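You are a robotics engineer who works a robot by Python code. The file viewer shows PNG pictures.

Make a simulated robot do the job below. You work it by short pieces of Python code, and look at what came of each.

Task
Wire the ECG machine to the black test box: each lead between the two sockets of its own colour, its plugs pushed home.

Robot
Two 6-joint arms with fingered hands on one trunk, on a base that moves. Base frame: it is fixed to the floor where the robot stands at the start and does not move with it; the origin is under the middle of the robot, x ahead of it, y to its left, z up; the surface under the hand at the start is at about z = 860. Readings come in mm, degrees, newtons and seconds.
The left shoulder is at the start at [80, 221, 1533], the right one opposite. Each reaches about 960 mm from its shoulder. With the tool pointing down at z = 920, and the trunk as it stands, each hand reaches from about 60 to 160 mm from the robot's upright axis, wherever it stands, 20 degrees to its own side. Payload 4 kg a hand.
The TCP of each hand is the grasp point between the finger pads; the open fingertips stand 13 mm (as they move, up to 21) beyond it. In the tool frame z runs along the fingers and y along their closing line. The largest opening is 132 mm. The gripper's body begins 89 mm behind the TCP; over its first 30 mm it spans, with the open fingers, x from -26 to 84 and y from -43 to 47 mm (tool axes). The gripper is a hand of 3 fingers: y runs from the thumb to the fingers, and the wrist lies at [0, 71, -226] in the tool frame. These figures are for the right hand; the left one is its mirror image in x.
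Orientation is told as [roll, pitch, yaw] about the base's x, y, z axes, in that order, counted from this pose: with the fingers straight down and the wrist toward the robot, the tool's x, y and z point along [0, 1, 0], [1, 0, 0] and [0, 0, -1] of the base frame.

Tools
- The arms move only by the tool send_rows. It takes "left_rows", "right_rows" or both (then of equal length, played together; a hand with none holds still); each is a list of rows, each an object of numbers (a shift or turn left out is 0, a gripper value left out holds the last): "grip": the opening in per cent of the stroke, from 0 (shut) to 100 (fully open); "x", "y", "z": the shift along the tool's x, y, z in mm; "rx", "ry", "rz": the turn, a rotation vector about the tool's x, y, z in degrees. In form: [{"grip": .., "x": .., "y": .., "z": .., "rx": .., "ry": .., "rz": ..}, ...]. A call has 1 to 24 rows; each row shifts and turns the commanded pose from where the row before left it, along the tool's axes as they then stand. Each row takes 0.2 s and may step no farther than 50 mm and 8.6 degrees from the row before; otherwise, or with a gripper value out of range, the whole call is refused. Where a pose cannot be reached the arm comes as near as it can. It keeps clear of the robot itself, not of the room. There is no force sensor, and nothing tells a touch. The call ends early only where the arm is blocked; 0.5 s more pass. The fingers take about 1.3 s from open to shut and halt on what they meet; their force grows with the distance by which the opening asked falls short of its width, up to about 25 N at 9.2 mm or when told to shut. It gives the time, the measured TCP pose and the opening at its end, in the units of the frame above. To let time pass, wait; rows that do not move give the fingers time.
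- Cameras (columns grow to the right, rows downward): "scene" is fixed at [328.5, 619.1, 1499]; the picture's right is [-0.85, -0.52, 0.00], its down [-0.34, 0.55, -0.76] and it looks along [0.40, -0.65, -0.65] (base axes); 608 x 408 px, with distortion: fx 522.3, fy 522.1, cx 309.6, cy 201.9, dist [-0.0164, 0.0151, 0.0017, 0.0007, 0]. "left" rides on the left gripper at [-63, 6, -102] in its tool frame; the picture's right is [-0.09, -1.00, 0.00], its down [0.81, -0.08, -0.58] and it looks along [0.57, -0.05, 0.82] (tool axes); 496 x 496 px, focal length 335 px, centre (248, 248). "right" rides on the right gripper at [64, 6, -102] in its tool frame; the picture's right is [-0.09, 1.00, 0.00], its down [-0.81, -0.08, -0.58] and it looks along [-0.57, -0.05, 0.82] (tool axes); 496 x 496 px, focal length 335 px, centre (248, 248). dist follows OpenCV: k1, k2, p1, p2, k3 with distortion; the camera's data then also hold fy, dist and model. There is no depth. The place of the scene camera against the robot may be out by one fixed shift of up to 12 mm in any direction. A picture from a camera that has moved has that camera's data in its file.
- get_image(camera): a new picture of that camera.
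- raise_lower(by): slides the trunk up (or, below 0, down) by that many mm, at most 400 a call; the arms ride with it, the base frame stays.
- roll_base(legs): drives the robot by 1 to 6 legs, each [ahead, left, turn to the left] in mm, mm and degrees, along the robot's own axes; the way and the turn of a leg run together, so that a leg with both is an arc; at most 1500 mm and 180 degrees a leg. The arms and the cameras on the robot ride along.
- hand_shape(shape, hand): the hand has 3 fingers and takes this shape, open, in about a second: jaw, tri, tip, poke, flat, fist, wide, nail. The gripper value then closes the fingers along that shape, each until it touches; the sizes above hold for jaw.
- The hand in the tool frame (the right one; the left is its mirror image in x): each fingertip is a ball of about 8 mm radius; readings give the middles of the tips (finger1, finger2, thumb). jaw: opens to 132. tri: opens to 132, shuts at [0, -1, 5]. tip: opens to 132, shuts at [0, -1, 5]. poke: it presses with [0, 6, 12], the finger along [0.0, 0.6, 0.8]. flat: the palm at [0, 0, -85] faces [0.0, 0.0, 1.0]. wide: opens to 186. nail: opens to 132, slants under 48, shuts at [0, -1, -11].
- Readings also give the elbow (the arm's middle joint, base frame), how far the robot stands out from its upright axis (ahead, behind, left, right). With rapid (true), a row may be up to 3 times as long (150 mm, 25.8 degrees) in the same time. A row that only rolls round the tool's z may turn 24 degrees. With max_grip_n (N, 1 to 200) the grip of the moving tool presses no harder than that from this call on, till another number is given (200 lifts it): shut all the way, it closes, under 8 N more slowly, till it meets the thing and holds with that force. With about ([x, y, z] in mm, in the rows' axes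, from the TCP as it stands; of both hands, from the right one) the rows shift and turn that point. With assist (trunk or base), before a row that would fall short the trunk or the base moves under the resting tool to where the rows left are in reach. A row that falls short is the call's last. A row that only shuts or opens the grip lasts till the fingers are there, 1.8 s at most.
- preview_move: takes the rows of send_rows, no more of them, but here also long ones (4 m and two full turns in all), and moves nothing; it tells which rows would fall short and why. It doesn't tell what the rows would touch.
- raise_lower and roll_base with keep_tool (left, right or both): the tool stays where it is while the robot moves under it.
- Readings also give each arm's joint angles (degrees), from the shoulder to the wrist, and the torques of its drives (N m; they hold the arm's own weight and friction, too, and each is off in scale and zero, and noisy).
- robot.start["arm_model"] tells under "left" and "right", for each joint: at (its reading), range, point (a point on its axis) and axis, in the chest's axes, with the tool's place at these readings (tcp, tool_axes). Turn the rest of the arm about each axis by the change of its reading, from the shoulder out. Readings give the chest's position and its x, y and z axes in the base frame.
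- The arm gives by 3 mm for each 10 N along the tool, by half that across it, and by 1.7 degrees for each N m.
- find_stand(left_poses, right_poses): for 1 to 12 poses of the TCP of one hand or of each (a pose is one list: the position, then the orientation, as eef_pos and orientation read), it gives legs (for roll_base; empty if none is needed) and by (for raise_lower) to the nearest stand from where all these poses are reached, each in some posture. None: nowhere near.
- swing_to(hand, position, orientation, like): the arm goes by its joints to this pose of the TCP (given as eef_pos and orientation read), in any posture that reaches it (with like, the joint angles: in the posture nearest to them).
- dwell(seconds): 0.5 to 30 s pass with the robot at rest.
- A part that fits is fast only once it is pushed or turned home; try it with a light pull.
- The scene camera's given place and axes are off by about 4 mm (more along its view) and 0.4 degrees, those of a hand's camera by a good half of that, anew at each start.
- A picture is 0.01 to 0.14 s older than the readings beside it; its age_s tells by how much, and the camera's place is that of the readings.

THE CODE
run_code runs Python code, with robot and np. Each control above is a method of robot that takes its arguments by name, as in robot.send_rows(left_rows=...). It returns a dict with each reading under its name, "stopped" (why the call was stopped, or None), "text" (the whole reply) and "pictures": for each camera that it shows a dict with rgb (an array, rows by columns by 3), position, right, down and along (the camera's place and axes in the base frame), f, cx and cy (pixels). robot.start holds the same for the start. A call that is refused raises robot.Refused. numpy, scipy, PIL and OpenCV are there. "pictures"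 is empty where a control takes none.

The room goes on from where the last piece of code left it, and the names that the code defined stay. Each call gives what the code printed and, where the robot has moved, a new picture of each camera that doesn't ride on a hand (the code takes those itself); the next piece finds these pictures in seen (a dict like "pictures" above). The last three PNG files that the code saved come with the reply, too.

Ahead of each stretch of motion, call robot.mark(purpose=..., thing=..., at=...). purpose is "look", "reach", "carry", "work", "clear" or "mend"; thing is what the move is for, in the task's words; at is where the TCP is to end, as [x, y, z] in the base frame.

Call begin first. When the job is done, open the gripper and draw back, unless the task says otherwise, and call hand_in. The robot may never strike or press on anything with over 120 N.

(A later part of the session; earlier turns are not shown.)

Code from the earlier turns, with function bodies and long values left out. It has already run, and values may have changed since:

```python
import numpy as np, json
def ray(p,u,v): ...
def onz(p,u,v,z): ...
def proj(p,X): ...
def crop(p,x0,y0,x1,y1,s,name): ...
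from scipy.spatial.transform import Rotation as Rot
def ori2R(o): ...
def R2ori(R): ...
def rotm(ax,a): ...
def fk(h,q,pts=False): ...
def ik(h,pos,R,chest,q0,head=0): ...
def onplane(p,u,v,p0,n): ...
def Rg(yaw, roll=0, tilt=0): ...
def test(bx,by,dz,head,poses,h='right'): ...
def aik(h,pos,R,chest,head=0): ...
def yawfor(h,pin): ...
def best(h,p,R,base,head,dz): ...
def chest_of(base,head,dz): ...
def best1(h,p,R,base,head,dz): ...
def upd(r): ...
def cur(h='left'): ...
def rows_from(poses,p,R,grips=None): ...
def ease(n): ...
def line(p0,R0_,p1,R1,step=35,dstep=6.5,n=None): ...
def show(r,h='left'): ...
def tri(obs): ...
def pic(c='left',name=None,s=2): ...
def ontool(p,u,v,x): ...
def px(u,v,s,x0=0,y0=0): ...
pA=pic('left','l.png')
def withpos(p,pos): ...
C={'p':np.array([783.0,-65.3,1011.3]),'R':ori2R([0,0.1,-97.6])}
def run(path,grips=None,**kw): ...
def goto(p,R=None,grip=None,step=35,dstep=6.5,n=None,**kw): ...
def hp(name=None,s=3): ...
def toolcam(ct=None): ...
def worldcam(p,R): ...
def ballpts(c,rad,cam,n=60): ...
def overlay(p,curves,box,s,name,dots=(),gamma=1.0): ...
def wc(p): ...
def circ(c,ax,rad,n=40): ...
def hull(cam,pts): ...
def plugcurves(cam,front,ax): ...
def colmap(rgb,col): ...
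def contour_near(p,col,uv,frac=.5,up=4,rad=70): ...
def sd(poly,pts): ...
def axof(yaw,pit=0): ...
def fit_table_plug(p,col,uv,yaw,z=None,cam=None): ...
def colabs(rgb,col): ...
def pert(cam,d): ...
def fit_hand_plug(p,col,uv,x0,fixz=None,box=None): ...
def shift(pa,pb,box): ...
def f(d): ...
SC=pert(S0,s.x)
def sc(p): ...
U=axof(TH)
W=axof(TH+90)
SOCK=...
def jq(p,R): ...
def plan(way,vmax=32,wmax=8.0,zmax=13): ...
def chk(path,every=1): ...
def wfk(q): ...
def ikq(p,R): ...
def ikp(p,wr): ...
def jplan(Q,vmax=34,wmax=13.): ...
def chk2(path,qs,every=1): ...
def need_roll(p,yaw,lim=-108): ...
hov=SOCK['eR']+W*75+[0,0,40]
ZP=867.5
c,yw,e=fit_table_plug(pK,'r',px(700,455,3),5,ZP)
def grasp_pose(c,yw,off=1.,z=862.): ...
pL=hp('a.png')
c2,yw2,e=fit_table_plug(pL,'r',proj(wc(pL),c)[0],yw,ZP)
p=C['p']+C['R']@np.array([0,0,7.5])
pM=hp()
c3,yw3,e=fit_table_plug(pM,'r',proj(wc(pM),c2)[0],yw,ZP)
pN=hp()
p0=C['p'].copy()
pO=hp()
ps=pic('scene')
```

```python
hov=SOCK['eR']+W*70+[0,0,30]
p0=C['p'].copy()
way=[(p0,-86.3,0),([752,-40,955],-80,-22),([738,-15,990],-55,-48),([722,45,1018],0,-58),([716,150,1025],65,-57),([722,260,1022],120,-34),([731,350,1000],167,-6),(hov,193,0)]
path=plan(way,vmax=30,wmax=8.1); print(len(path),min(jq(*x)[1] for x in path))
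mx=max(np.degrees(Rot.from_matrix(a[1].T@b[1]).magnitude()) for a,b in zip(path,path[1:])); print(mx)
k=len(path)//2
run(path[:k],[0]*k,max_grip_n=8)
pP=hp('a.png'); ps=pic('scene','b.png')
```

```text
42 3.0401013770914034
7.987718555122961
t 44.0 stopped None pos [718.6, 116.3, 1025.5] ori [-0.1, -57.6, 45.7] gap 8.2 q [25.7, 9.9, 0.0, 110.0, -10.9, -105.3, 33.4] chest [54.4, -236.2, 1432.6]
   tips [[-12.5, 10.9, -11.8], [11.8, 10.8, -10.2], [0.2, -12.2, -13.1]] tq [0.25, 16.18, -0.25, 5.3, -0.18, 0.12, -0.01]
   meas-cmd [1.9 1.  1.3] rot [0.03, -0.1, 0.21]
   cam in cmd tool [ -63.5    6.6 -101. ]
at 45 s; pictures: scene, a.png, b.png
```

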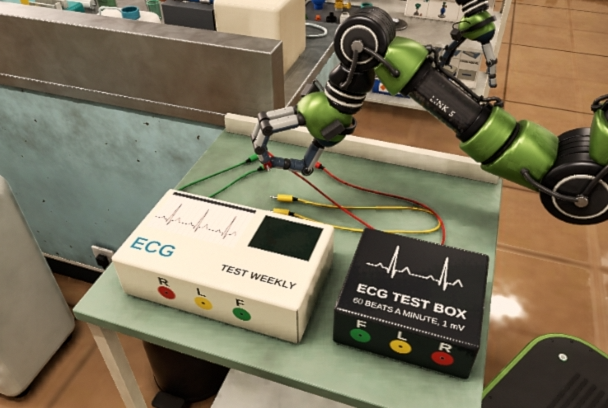

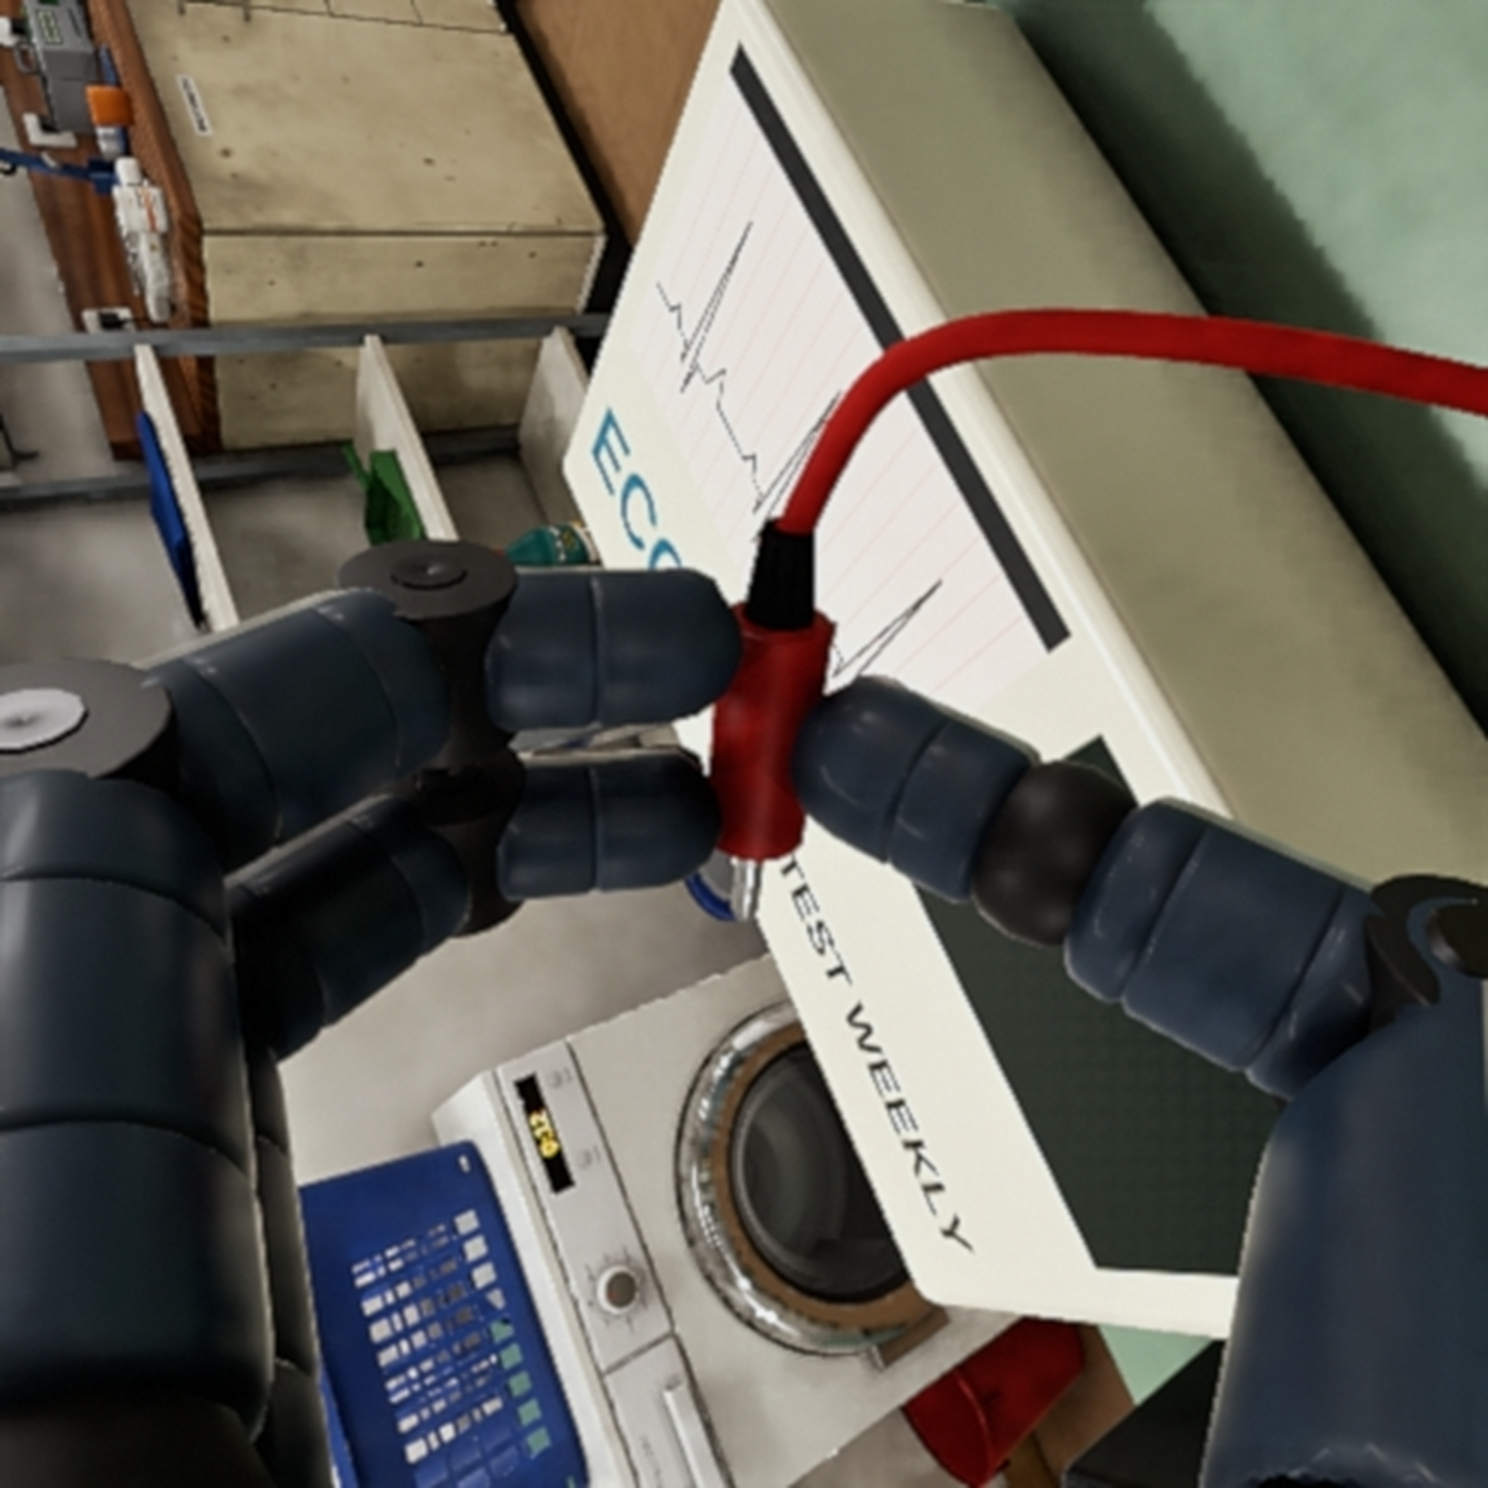

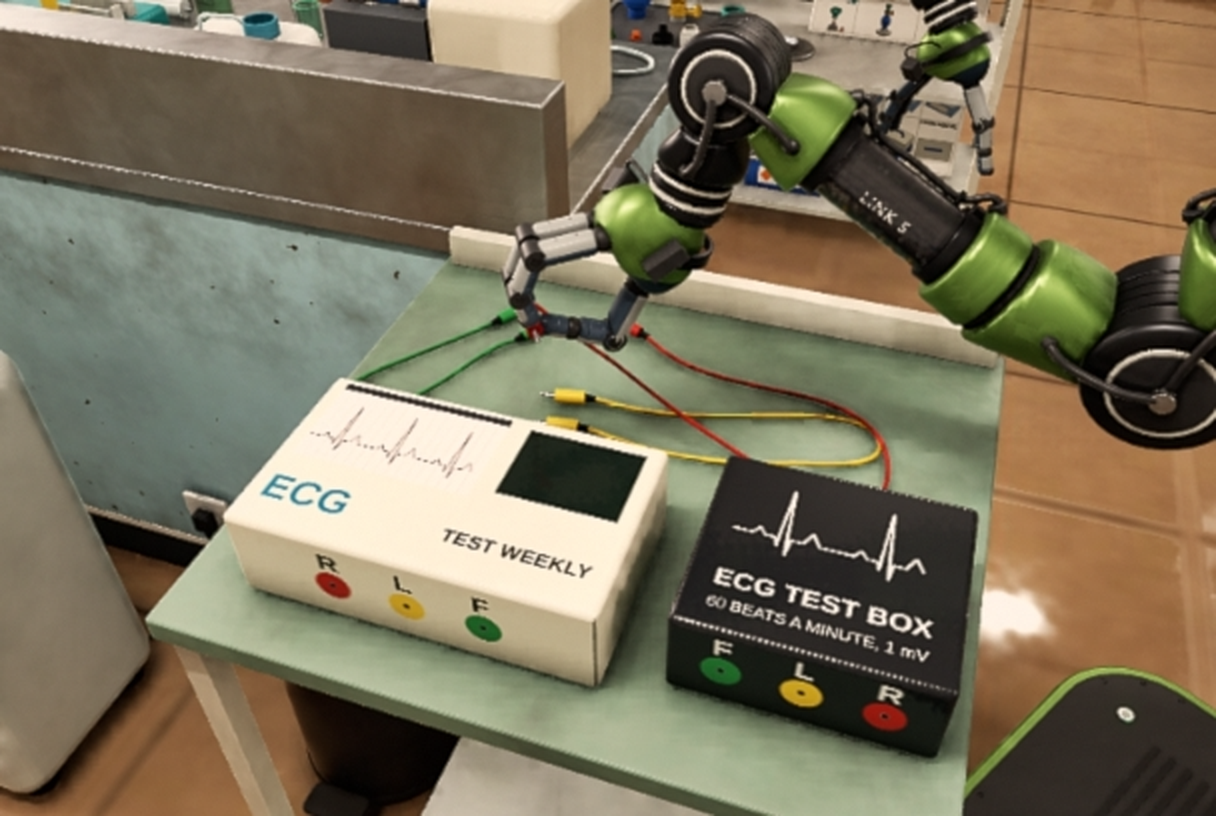

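```python
run(path[k:])
pQ=hp('a.png'); ps=pic('scene','b.png')
```

```text
t 52.2 stopped None pos [739.9, 384.1, 931.5] ori [0.2, 0.3, -167.1] gap 0.0 q [59.3, 43.7, 0.0, 48.0, 22.1, -56.9, 145.1] chest [56.1, -235.2, 1432.2]
   tips [[-11.6, 3.9, -11.5], [12.5, 3.9, -10.5], [0.9, -3.8, -12.4]] tq [-0.47, 26.62, -0.31, 5.69, 0.2, 0.06, -0.06]
   meas-cmd [ 1.3 -0.9  0.8] rot [-0.13, -0.34, -0.1]
   cam in cmd tool [ -64.9    6.5 -102.1]
at 53 s; pictures: scene, a.png, b.png
```

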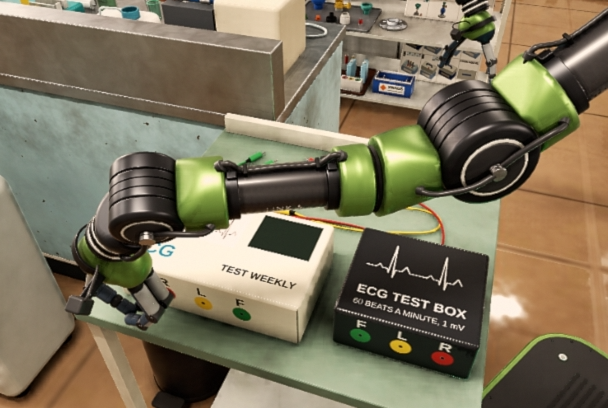

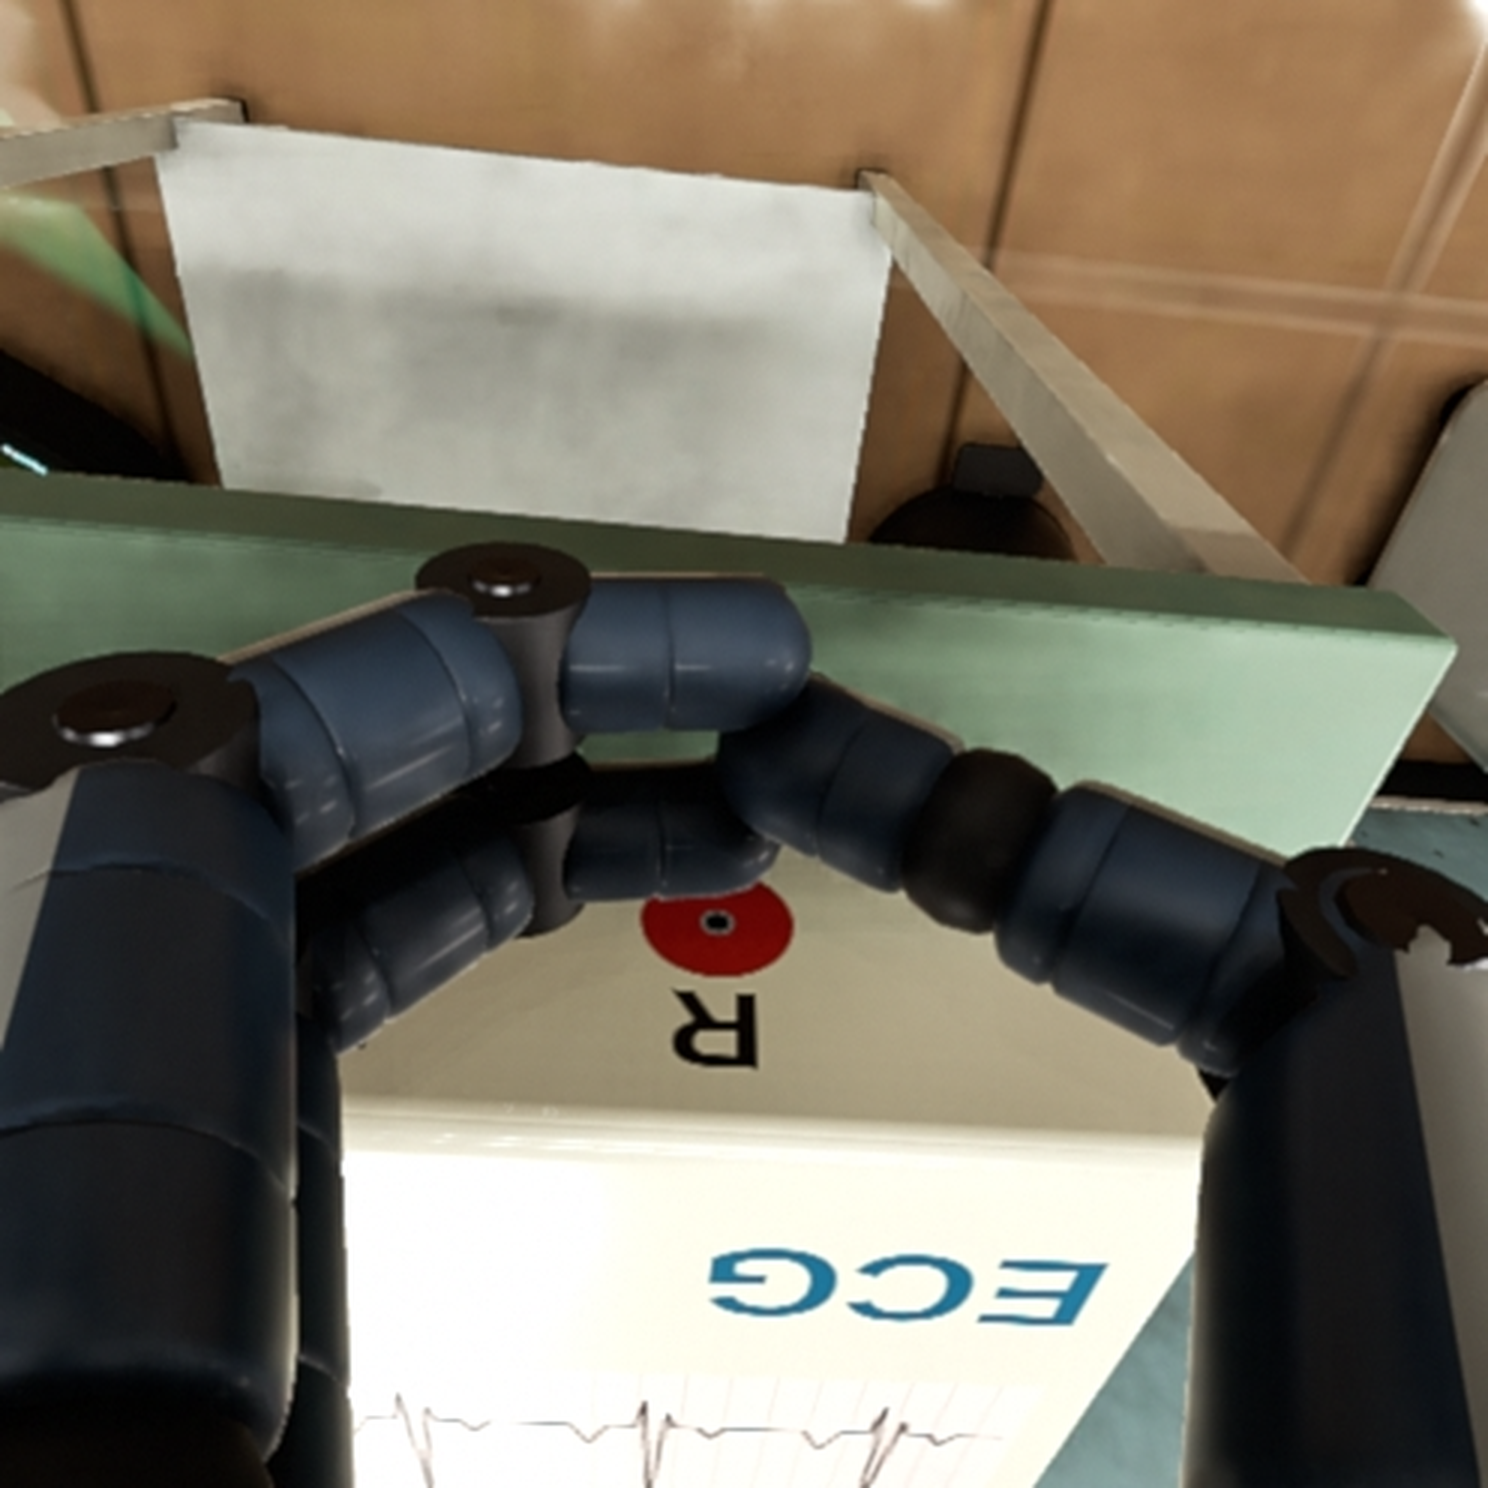

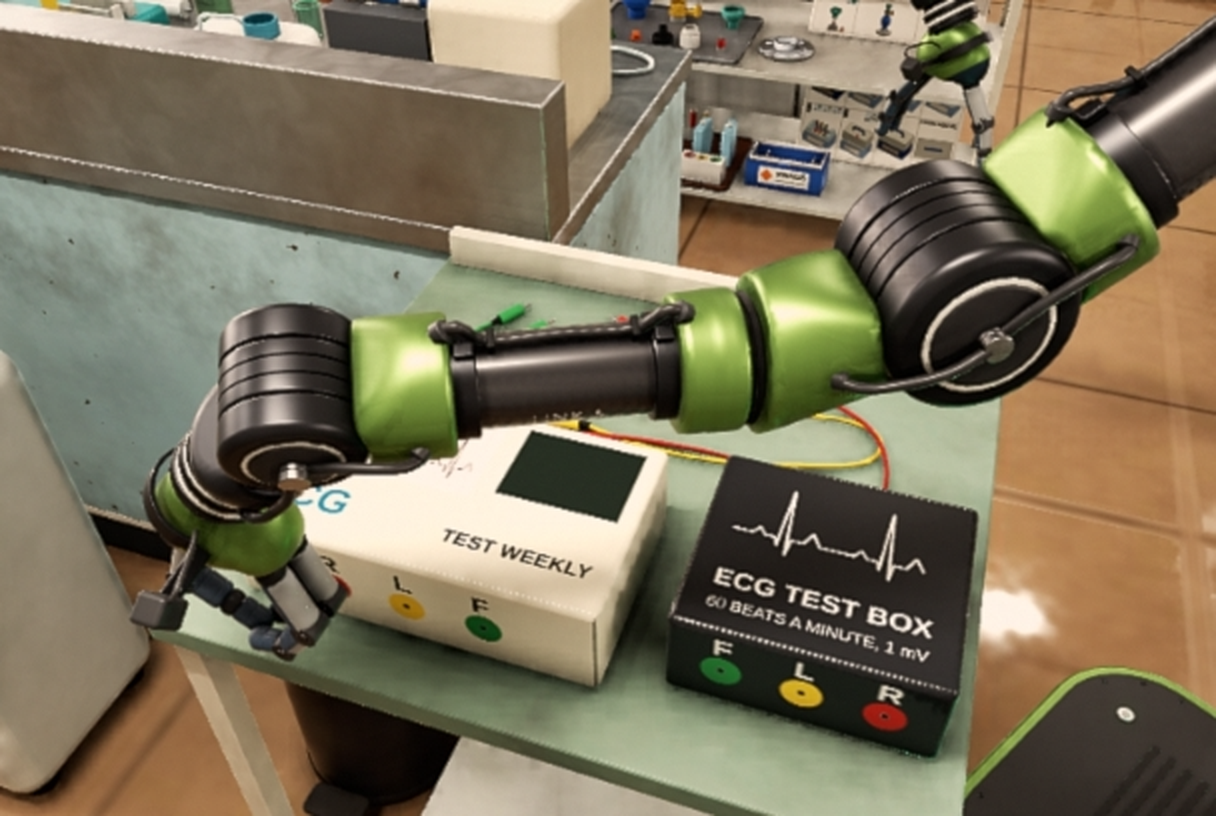

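```python
tc=toolcam()
fr=np.array([14.6,-0.2,-9.3]); ax=axof(0)
for q,n in ((pO,'a.png'),(pP,'b.png')):
    overlay(q,plugcurves(tc,fr,ax)+[ballpts(np.array(t),8,tc) for t in ([-12,12.3,-11],[12,12.3,-11],[0,-12.7,-12])],(200,165,320,315),9,n,gamma=.55)
crop(ps,220,170,480,270,6,'c.png')
```

```text
at 53 s; pictures: a.png, b.png, c.png
```

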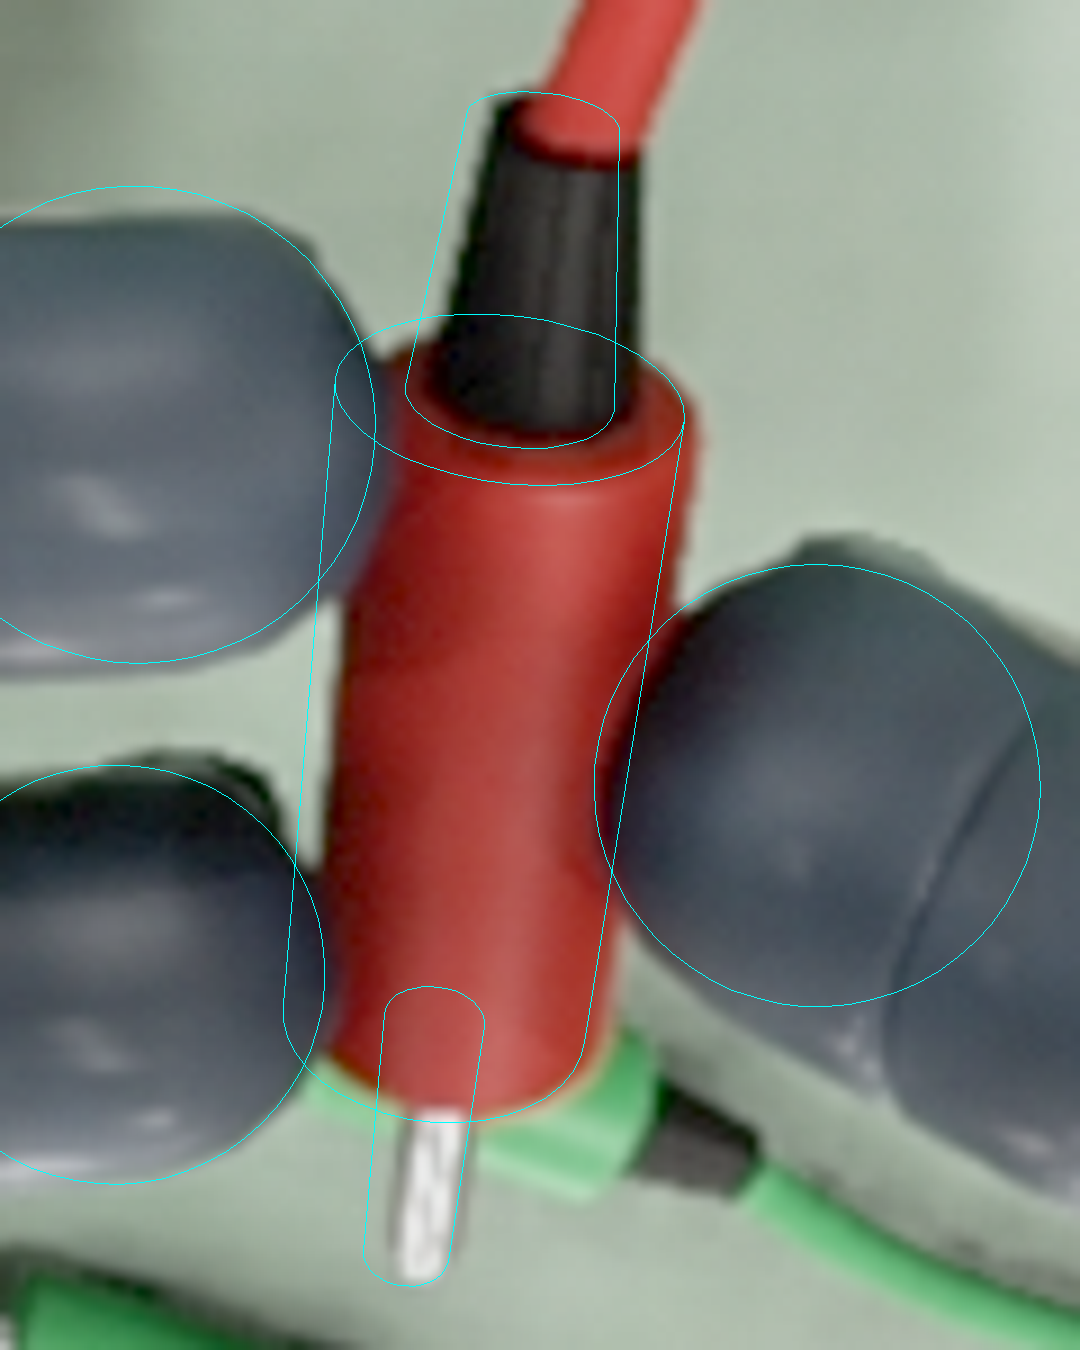

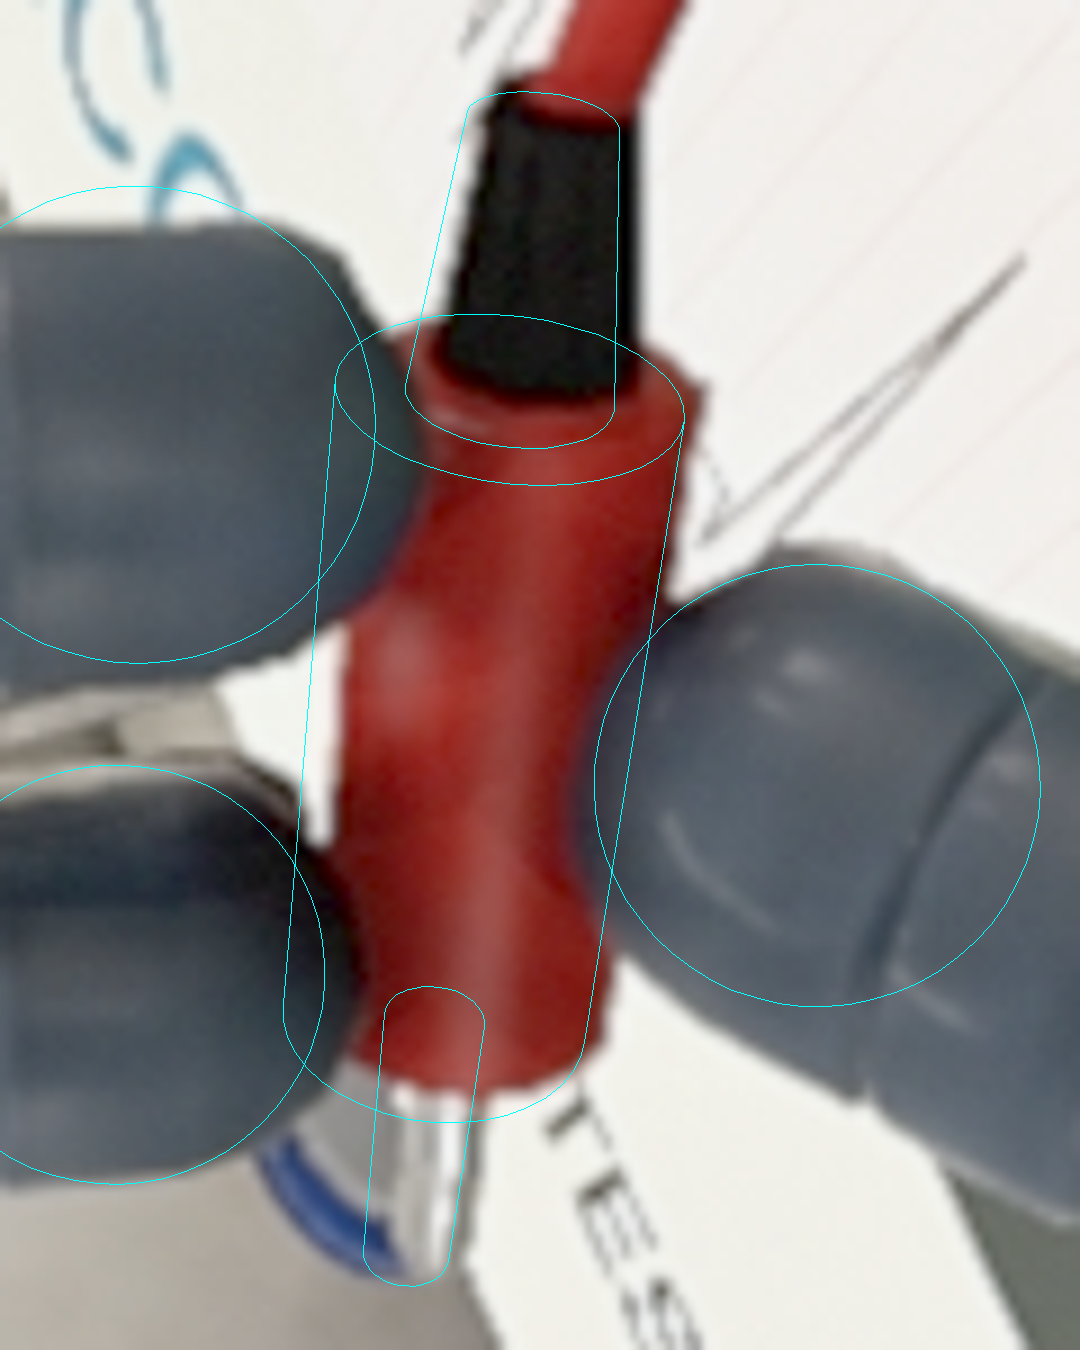

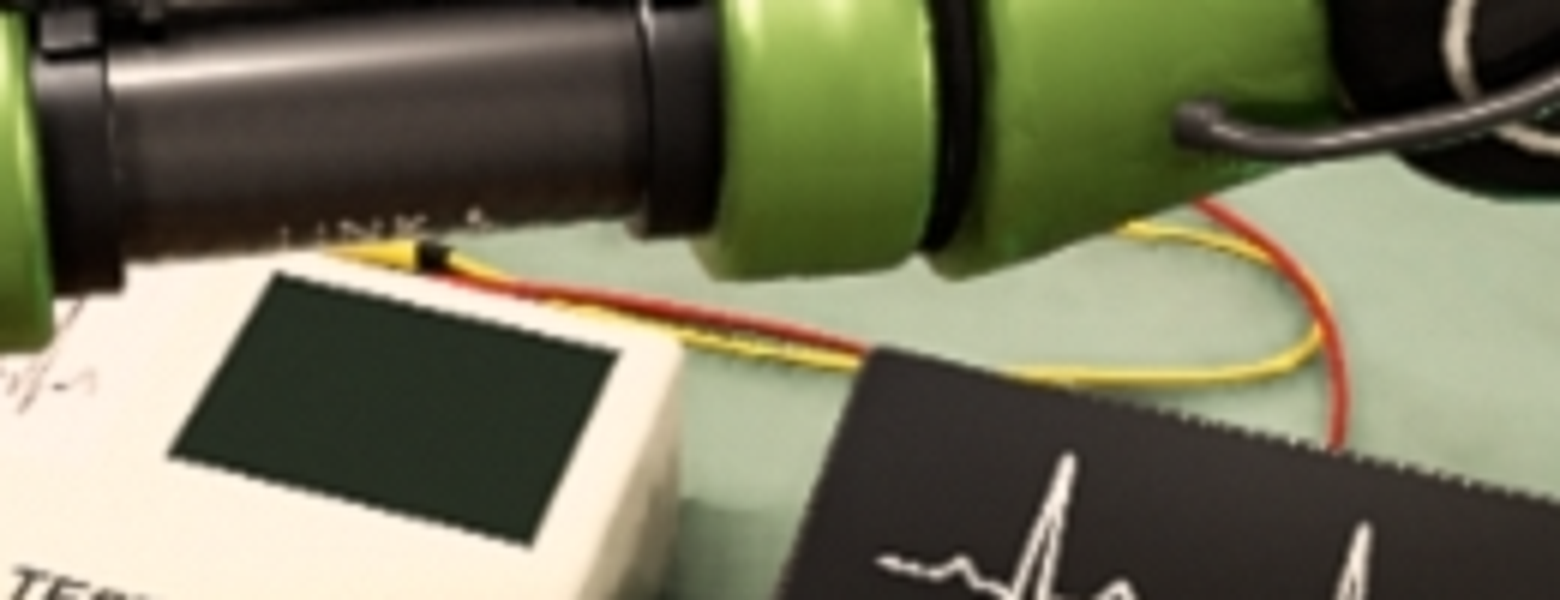

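```python
tgt=np.array([770,90,1030.])
robot.mark(purpose='mend',thing='red lead, the dropped plug',at=tgt.tolist())
p0=C['p'].copy()
path=plan([(p0,193,0),([742,372,985],188,0),([752,280,1025],176,0),(tgt,160,0)],vmax=40,wmax=8); print(len(path),[round(jq(*x)[1]) for x in path])
run(path,[17]*len(path))
pR=hp('a.png'); ps=pic('scene','b.png')
```

```text
11 [27, 27, 28, 28, 28, 28, 28, 27, 26, 25, 24]
t 55.5 stopped None pos [771.4, 87.1, 1030.6] ori [-0.1, 0.1, 159.8] gap 22.4 q [35.4, 29.0, 0.0, 90.6, 23.3, -86.0, 147.5] chest [55.4, -236.7, 1430.6]
   tips [[-11.5, 19.9, -10.6], [12.6, 18.7, -10.2], [-0.7, -20.5, -11.9]] tq [0.02, 23.14, -0.28, 4.48, 0.31, 0.23, -0.1]
   meas-cmd [ 1.4 -2.9  0.6] rot [0.06, -0.13, -0.2]
   cam in cmd tool [ -61.1    4.7 -102.8]
at 55 s; pictures: scene, a.png, b.png
```

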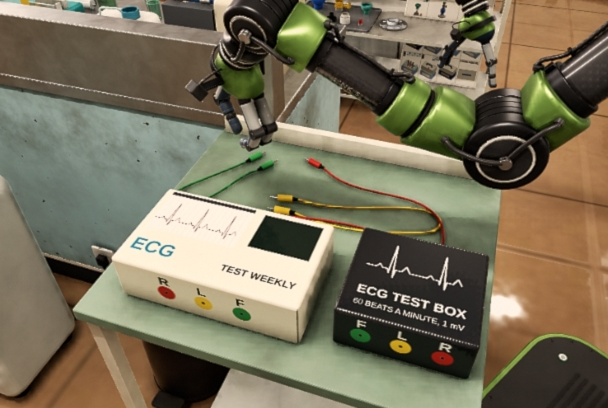

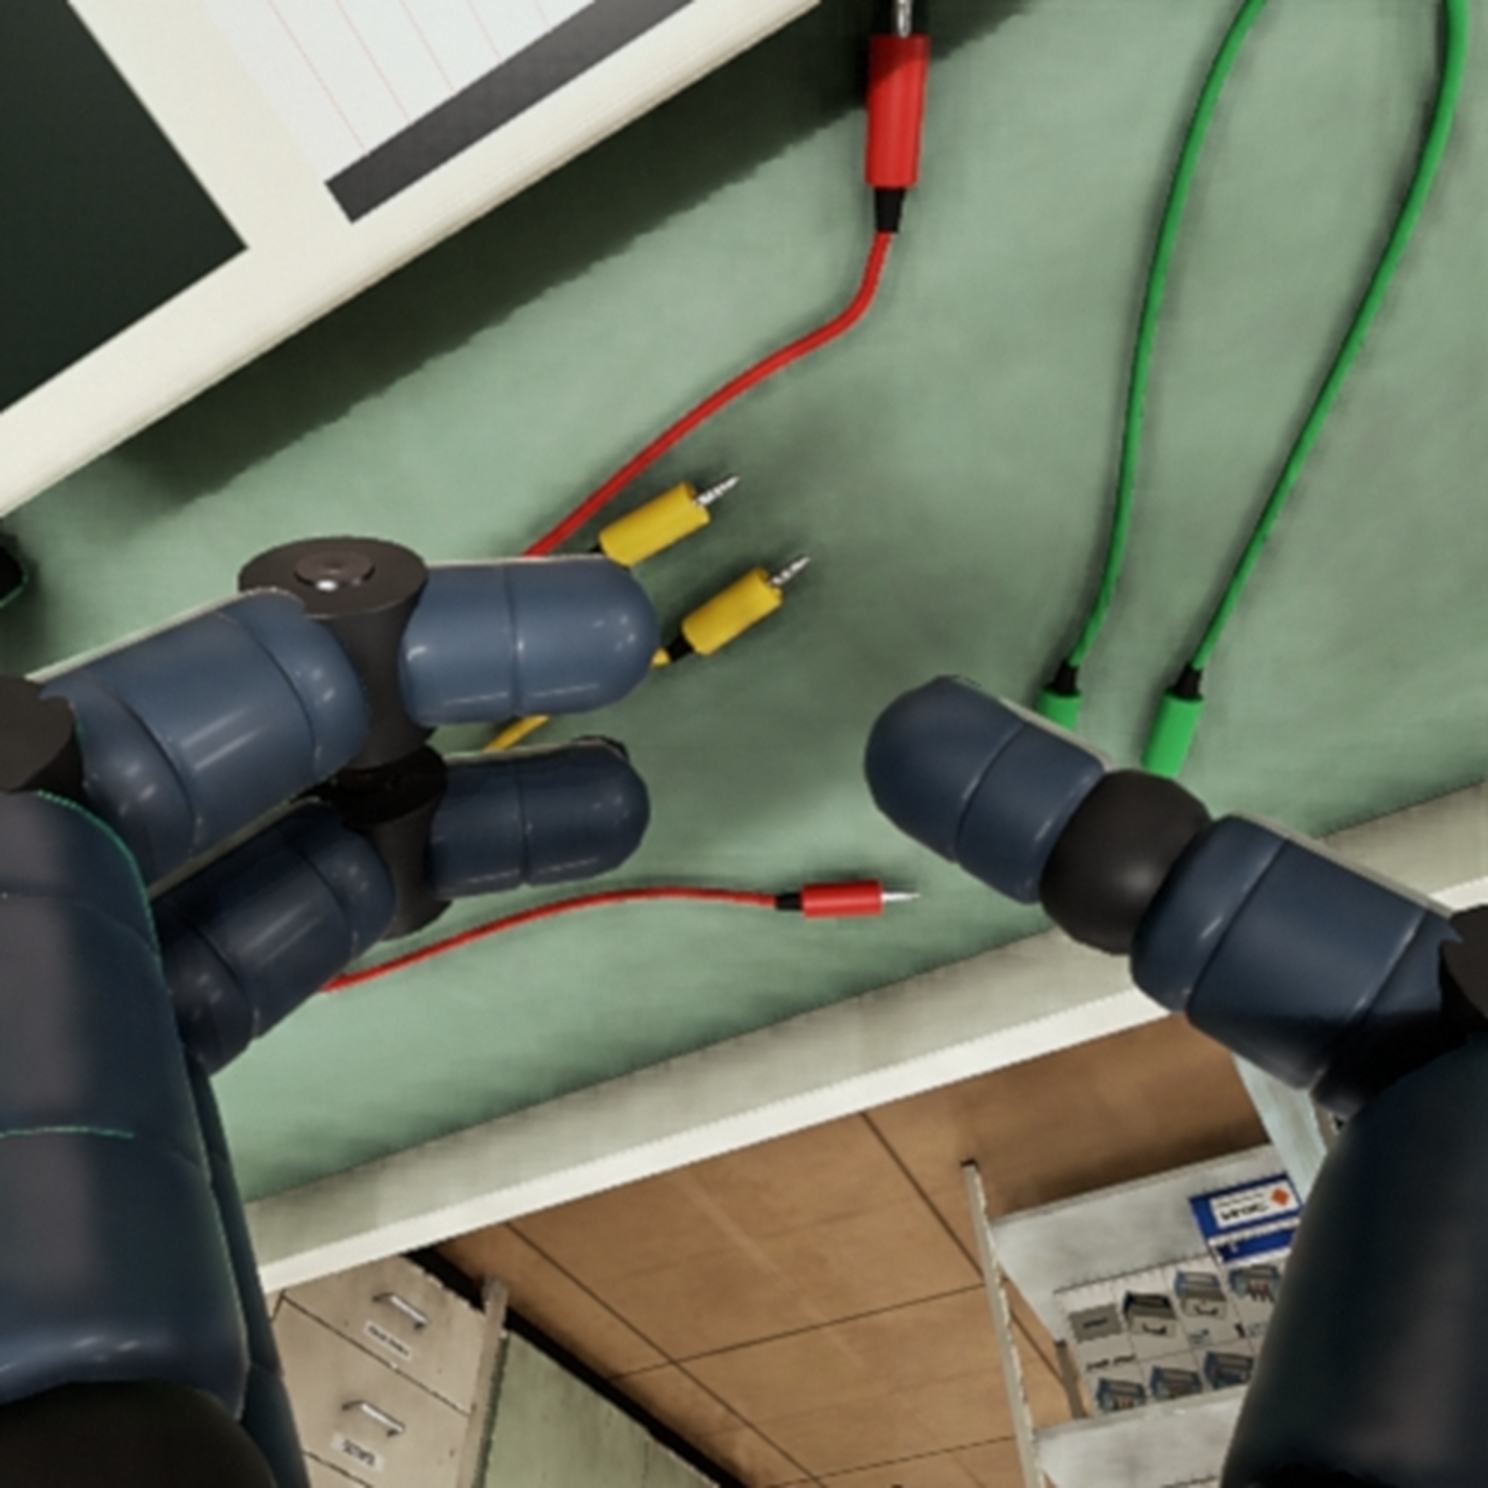

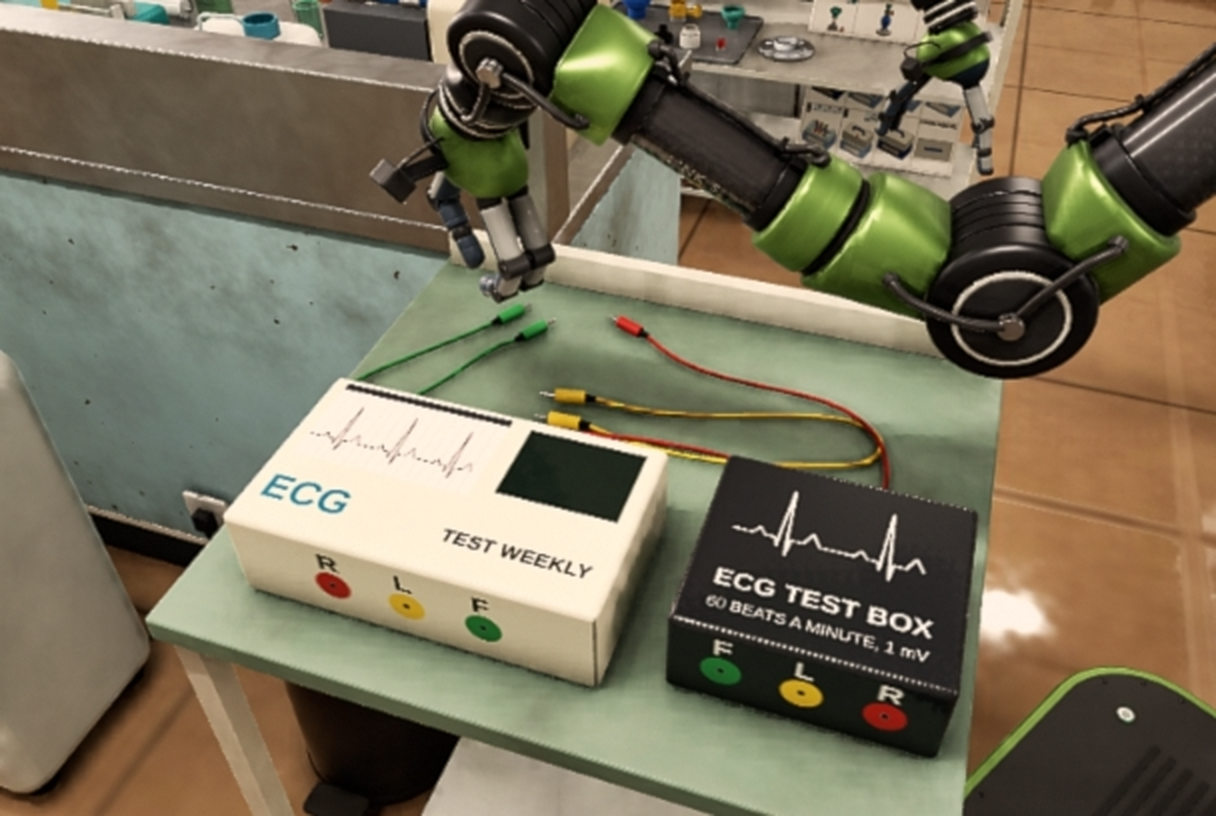

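```python
wR=wc(pR)
uw=lambda X:(round(float(X@U),1),round(float(X@W),1))
for nm,col,uv,y0 in (('r2','r',(893,130),67),('y2','y',(655,524),25),('y1','y',(730,612),25),('r1','r',(842,899),-10)):
    c,yw,e=fit_table_plug(pR,col,px(*uv,3),y0,ZP); print(nm,c,round(yw,1),round(e,2),uw(c))
print('ECG back top edge',[uw(onz(wR,*px(u,v,3),941)) for u,v in ((0,517),(400,268),(820,0))])
def plen(cam,pts,s,z=863.5):
    X=np.array([onz(cam,*px(u,v,s),z) for u,v in pts]); return np.linalg.norm(np.diff(X,axis=0),axis=1).sum(),X
Lg,Xg=plen(wc(pA),[(580,301),(610,320),(660,328),(730,337),(790,350),(835,367),(854,392),(847,420),(820,437),(785,441),(720,427),(640,400),(558,367)],2); print('green',Lg,[uw(x) for x in Xg[[0,6,9,-1]]])
print('yellow',plen(SC,[(596,400),(640,412),(720,416),(820,417),(865,425),(884,445),(870,461),(820,466),(730,460),(650,448),(588,429)],2)[0])
print('red',plen(SC,[(646,336),(680,362),(740,383),(800,394),(850,411),(880,440),(888,488),(860,520),(800,500),(730,455),(650,444),(590,433)],2)[0],'+',plen(wR,[(530,555),(700,412),(850,320),(885,235)],3)[0])
print({k:uw(v) for k,v in SOCK.items()})
for nm,(u,v,z) in dict(ecgBL=(340,379,941),ecgBR=(667,451,941),ecgFR=(594,619,941),ecgFL=(225,520,941),tBL=(731,456,936),tBR=(977,511,936),tFL=(671,617,936),tFR=(958,697,936),tabFL=(148,620,861.5),tabF=(680,804,861.5),tabBR=(1003,362,861.5)).items(): print(nm,uw(onz(SC,*px(u,v,2),z)))
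```

```text
r2 [813.6 128.9 867.5] 75.8 0.31 (821.8, -56.7)
y2 [732.1  49.5 867.5] 15.7 0.17 (724.6, -115.8)
y1 [746.1  18.2 867.5] 23.2 0.12 (731.2, -149.4)
r1 [ 753.8 -103.6  867.5] -12.3 0.28 (711.4, -269.8)
ECG back top edge [(631.1, -29.2), (730.8, -30.1), (811.0, -30.1)]
green 377.5588189851442 [(815.1, -212.0), (908.9, -70.5), (931.9, -109.5), (848.8, -231.2)]
yellow 562.7666744216058
red 633.7123255737876 + 129.40892101231665
{'eR': (806.1, 139.7), 'eL': (745.4, 140.3), 'eF': (685.4, 140.4), 'tF': (517.5, 118.4), 'tL': (461.9, 118.5), 'tR': (406.2, 118.5)}
ecgBL (890.1, -30.5)
ecgBR (602.1, -33.4)
ecgFR (601.9, 136.5)
ecgFL (887.9, 138.4)
tBL (554.4, -48.9)
tBR (367.3, -49.5)
tFL (554.8, 115.0)
tFR (366.7, 117.3)
tabFL (945.5, 188.8)
tabF (520.7, 202.0)
tabBR (347.6, -338.9)
at 55 s; pictures: none, as the robot has not moved
```

```python
c=np.array([833.3,-48.3,ZP]); yw=-106+360
p,R=grasp_pose(c,yw,z=880); print(p,jq(p,R))
robot.mark(purpose='reach',thing='green lead, first plug',at=[float(p[0]),float(p[1]),858])
path=plan([(C['p'],160,0),([815,5,975],163,0),(p+[0,3,35],164,0),(p,164,0)],vmax=35,wmax=6)
run(path,[14.5]*len(path))
pS=hp('a.png')
c2,yw2,e=fit_table_plug(pS,'g',proj(wc(pS),c)[0],yw,ZP); print(c2,yw2,e,fit_table_plug(pS,'g',proj(wc(pS),c)[0],yw,None))
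print('in tool',C['R'].T@(c2-C['p']))
overlay(pS,plugcurves(wc(pS),c2+axof(yw2)*14,axof(yw2)),(170,150,340,300),8,'b.png',gamma=.6)
```

```text
[833.4 -47.3 880. ] (array([ 20.3,  31.4,   0. ,  60.8,  14.3, -54.2, 157.4]), np.float64(14.557208661535924))
t 58.2 stopped None pos [836.2, -47.8, 880.1] ori [0.0, 0.2, 163.7] gap 18.9 q [19.9, 31.1, 0.0, 61.3, 14.5, -54.4, 157.2] chest [55.6, -237.0, 1430.6]
   tips [[-12.3, 17.8, -10.6], [12.9, 16.6, -11.2], [0.5, -19.0, -10.9]] tq [0.46, 22.72, -0.58, 4.64, 0.3, 0.2, -0.07]
   meas-cmd [ 2.8 -0.5  0.1] rot [-0.06, -0.19, -0.3]
   cam in cmd tool [ -63.2    4.3 -101.3]
[834.8 -47.3 867.5] 253.4826811448773 0.2500846140320592 (array([834.9, -46.7, 868.3]), np.float64(253.4880249371473), np.float64(0.17425211772966684))
in tool [-0.4 -1.4 12.5]
at 58 s; pictures: scene, a.png, b.png
```

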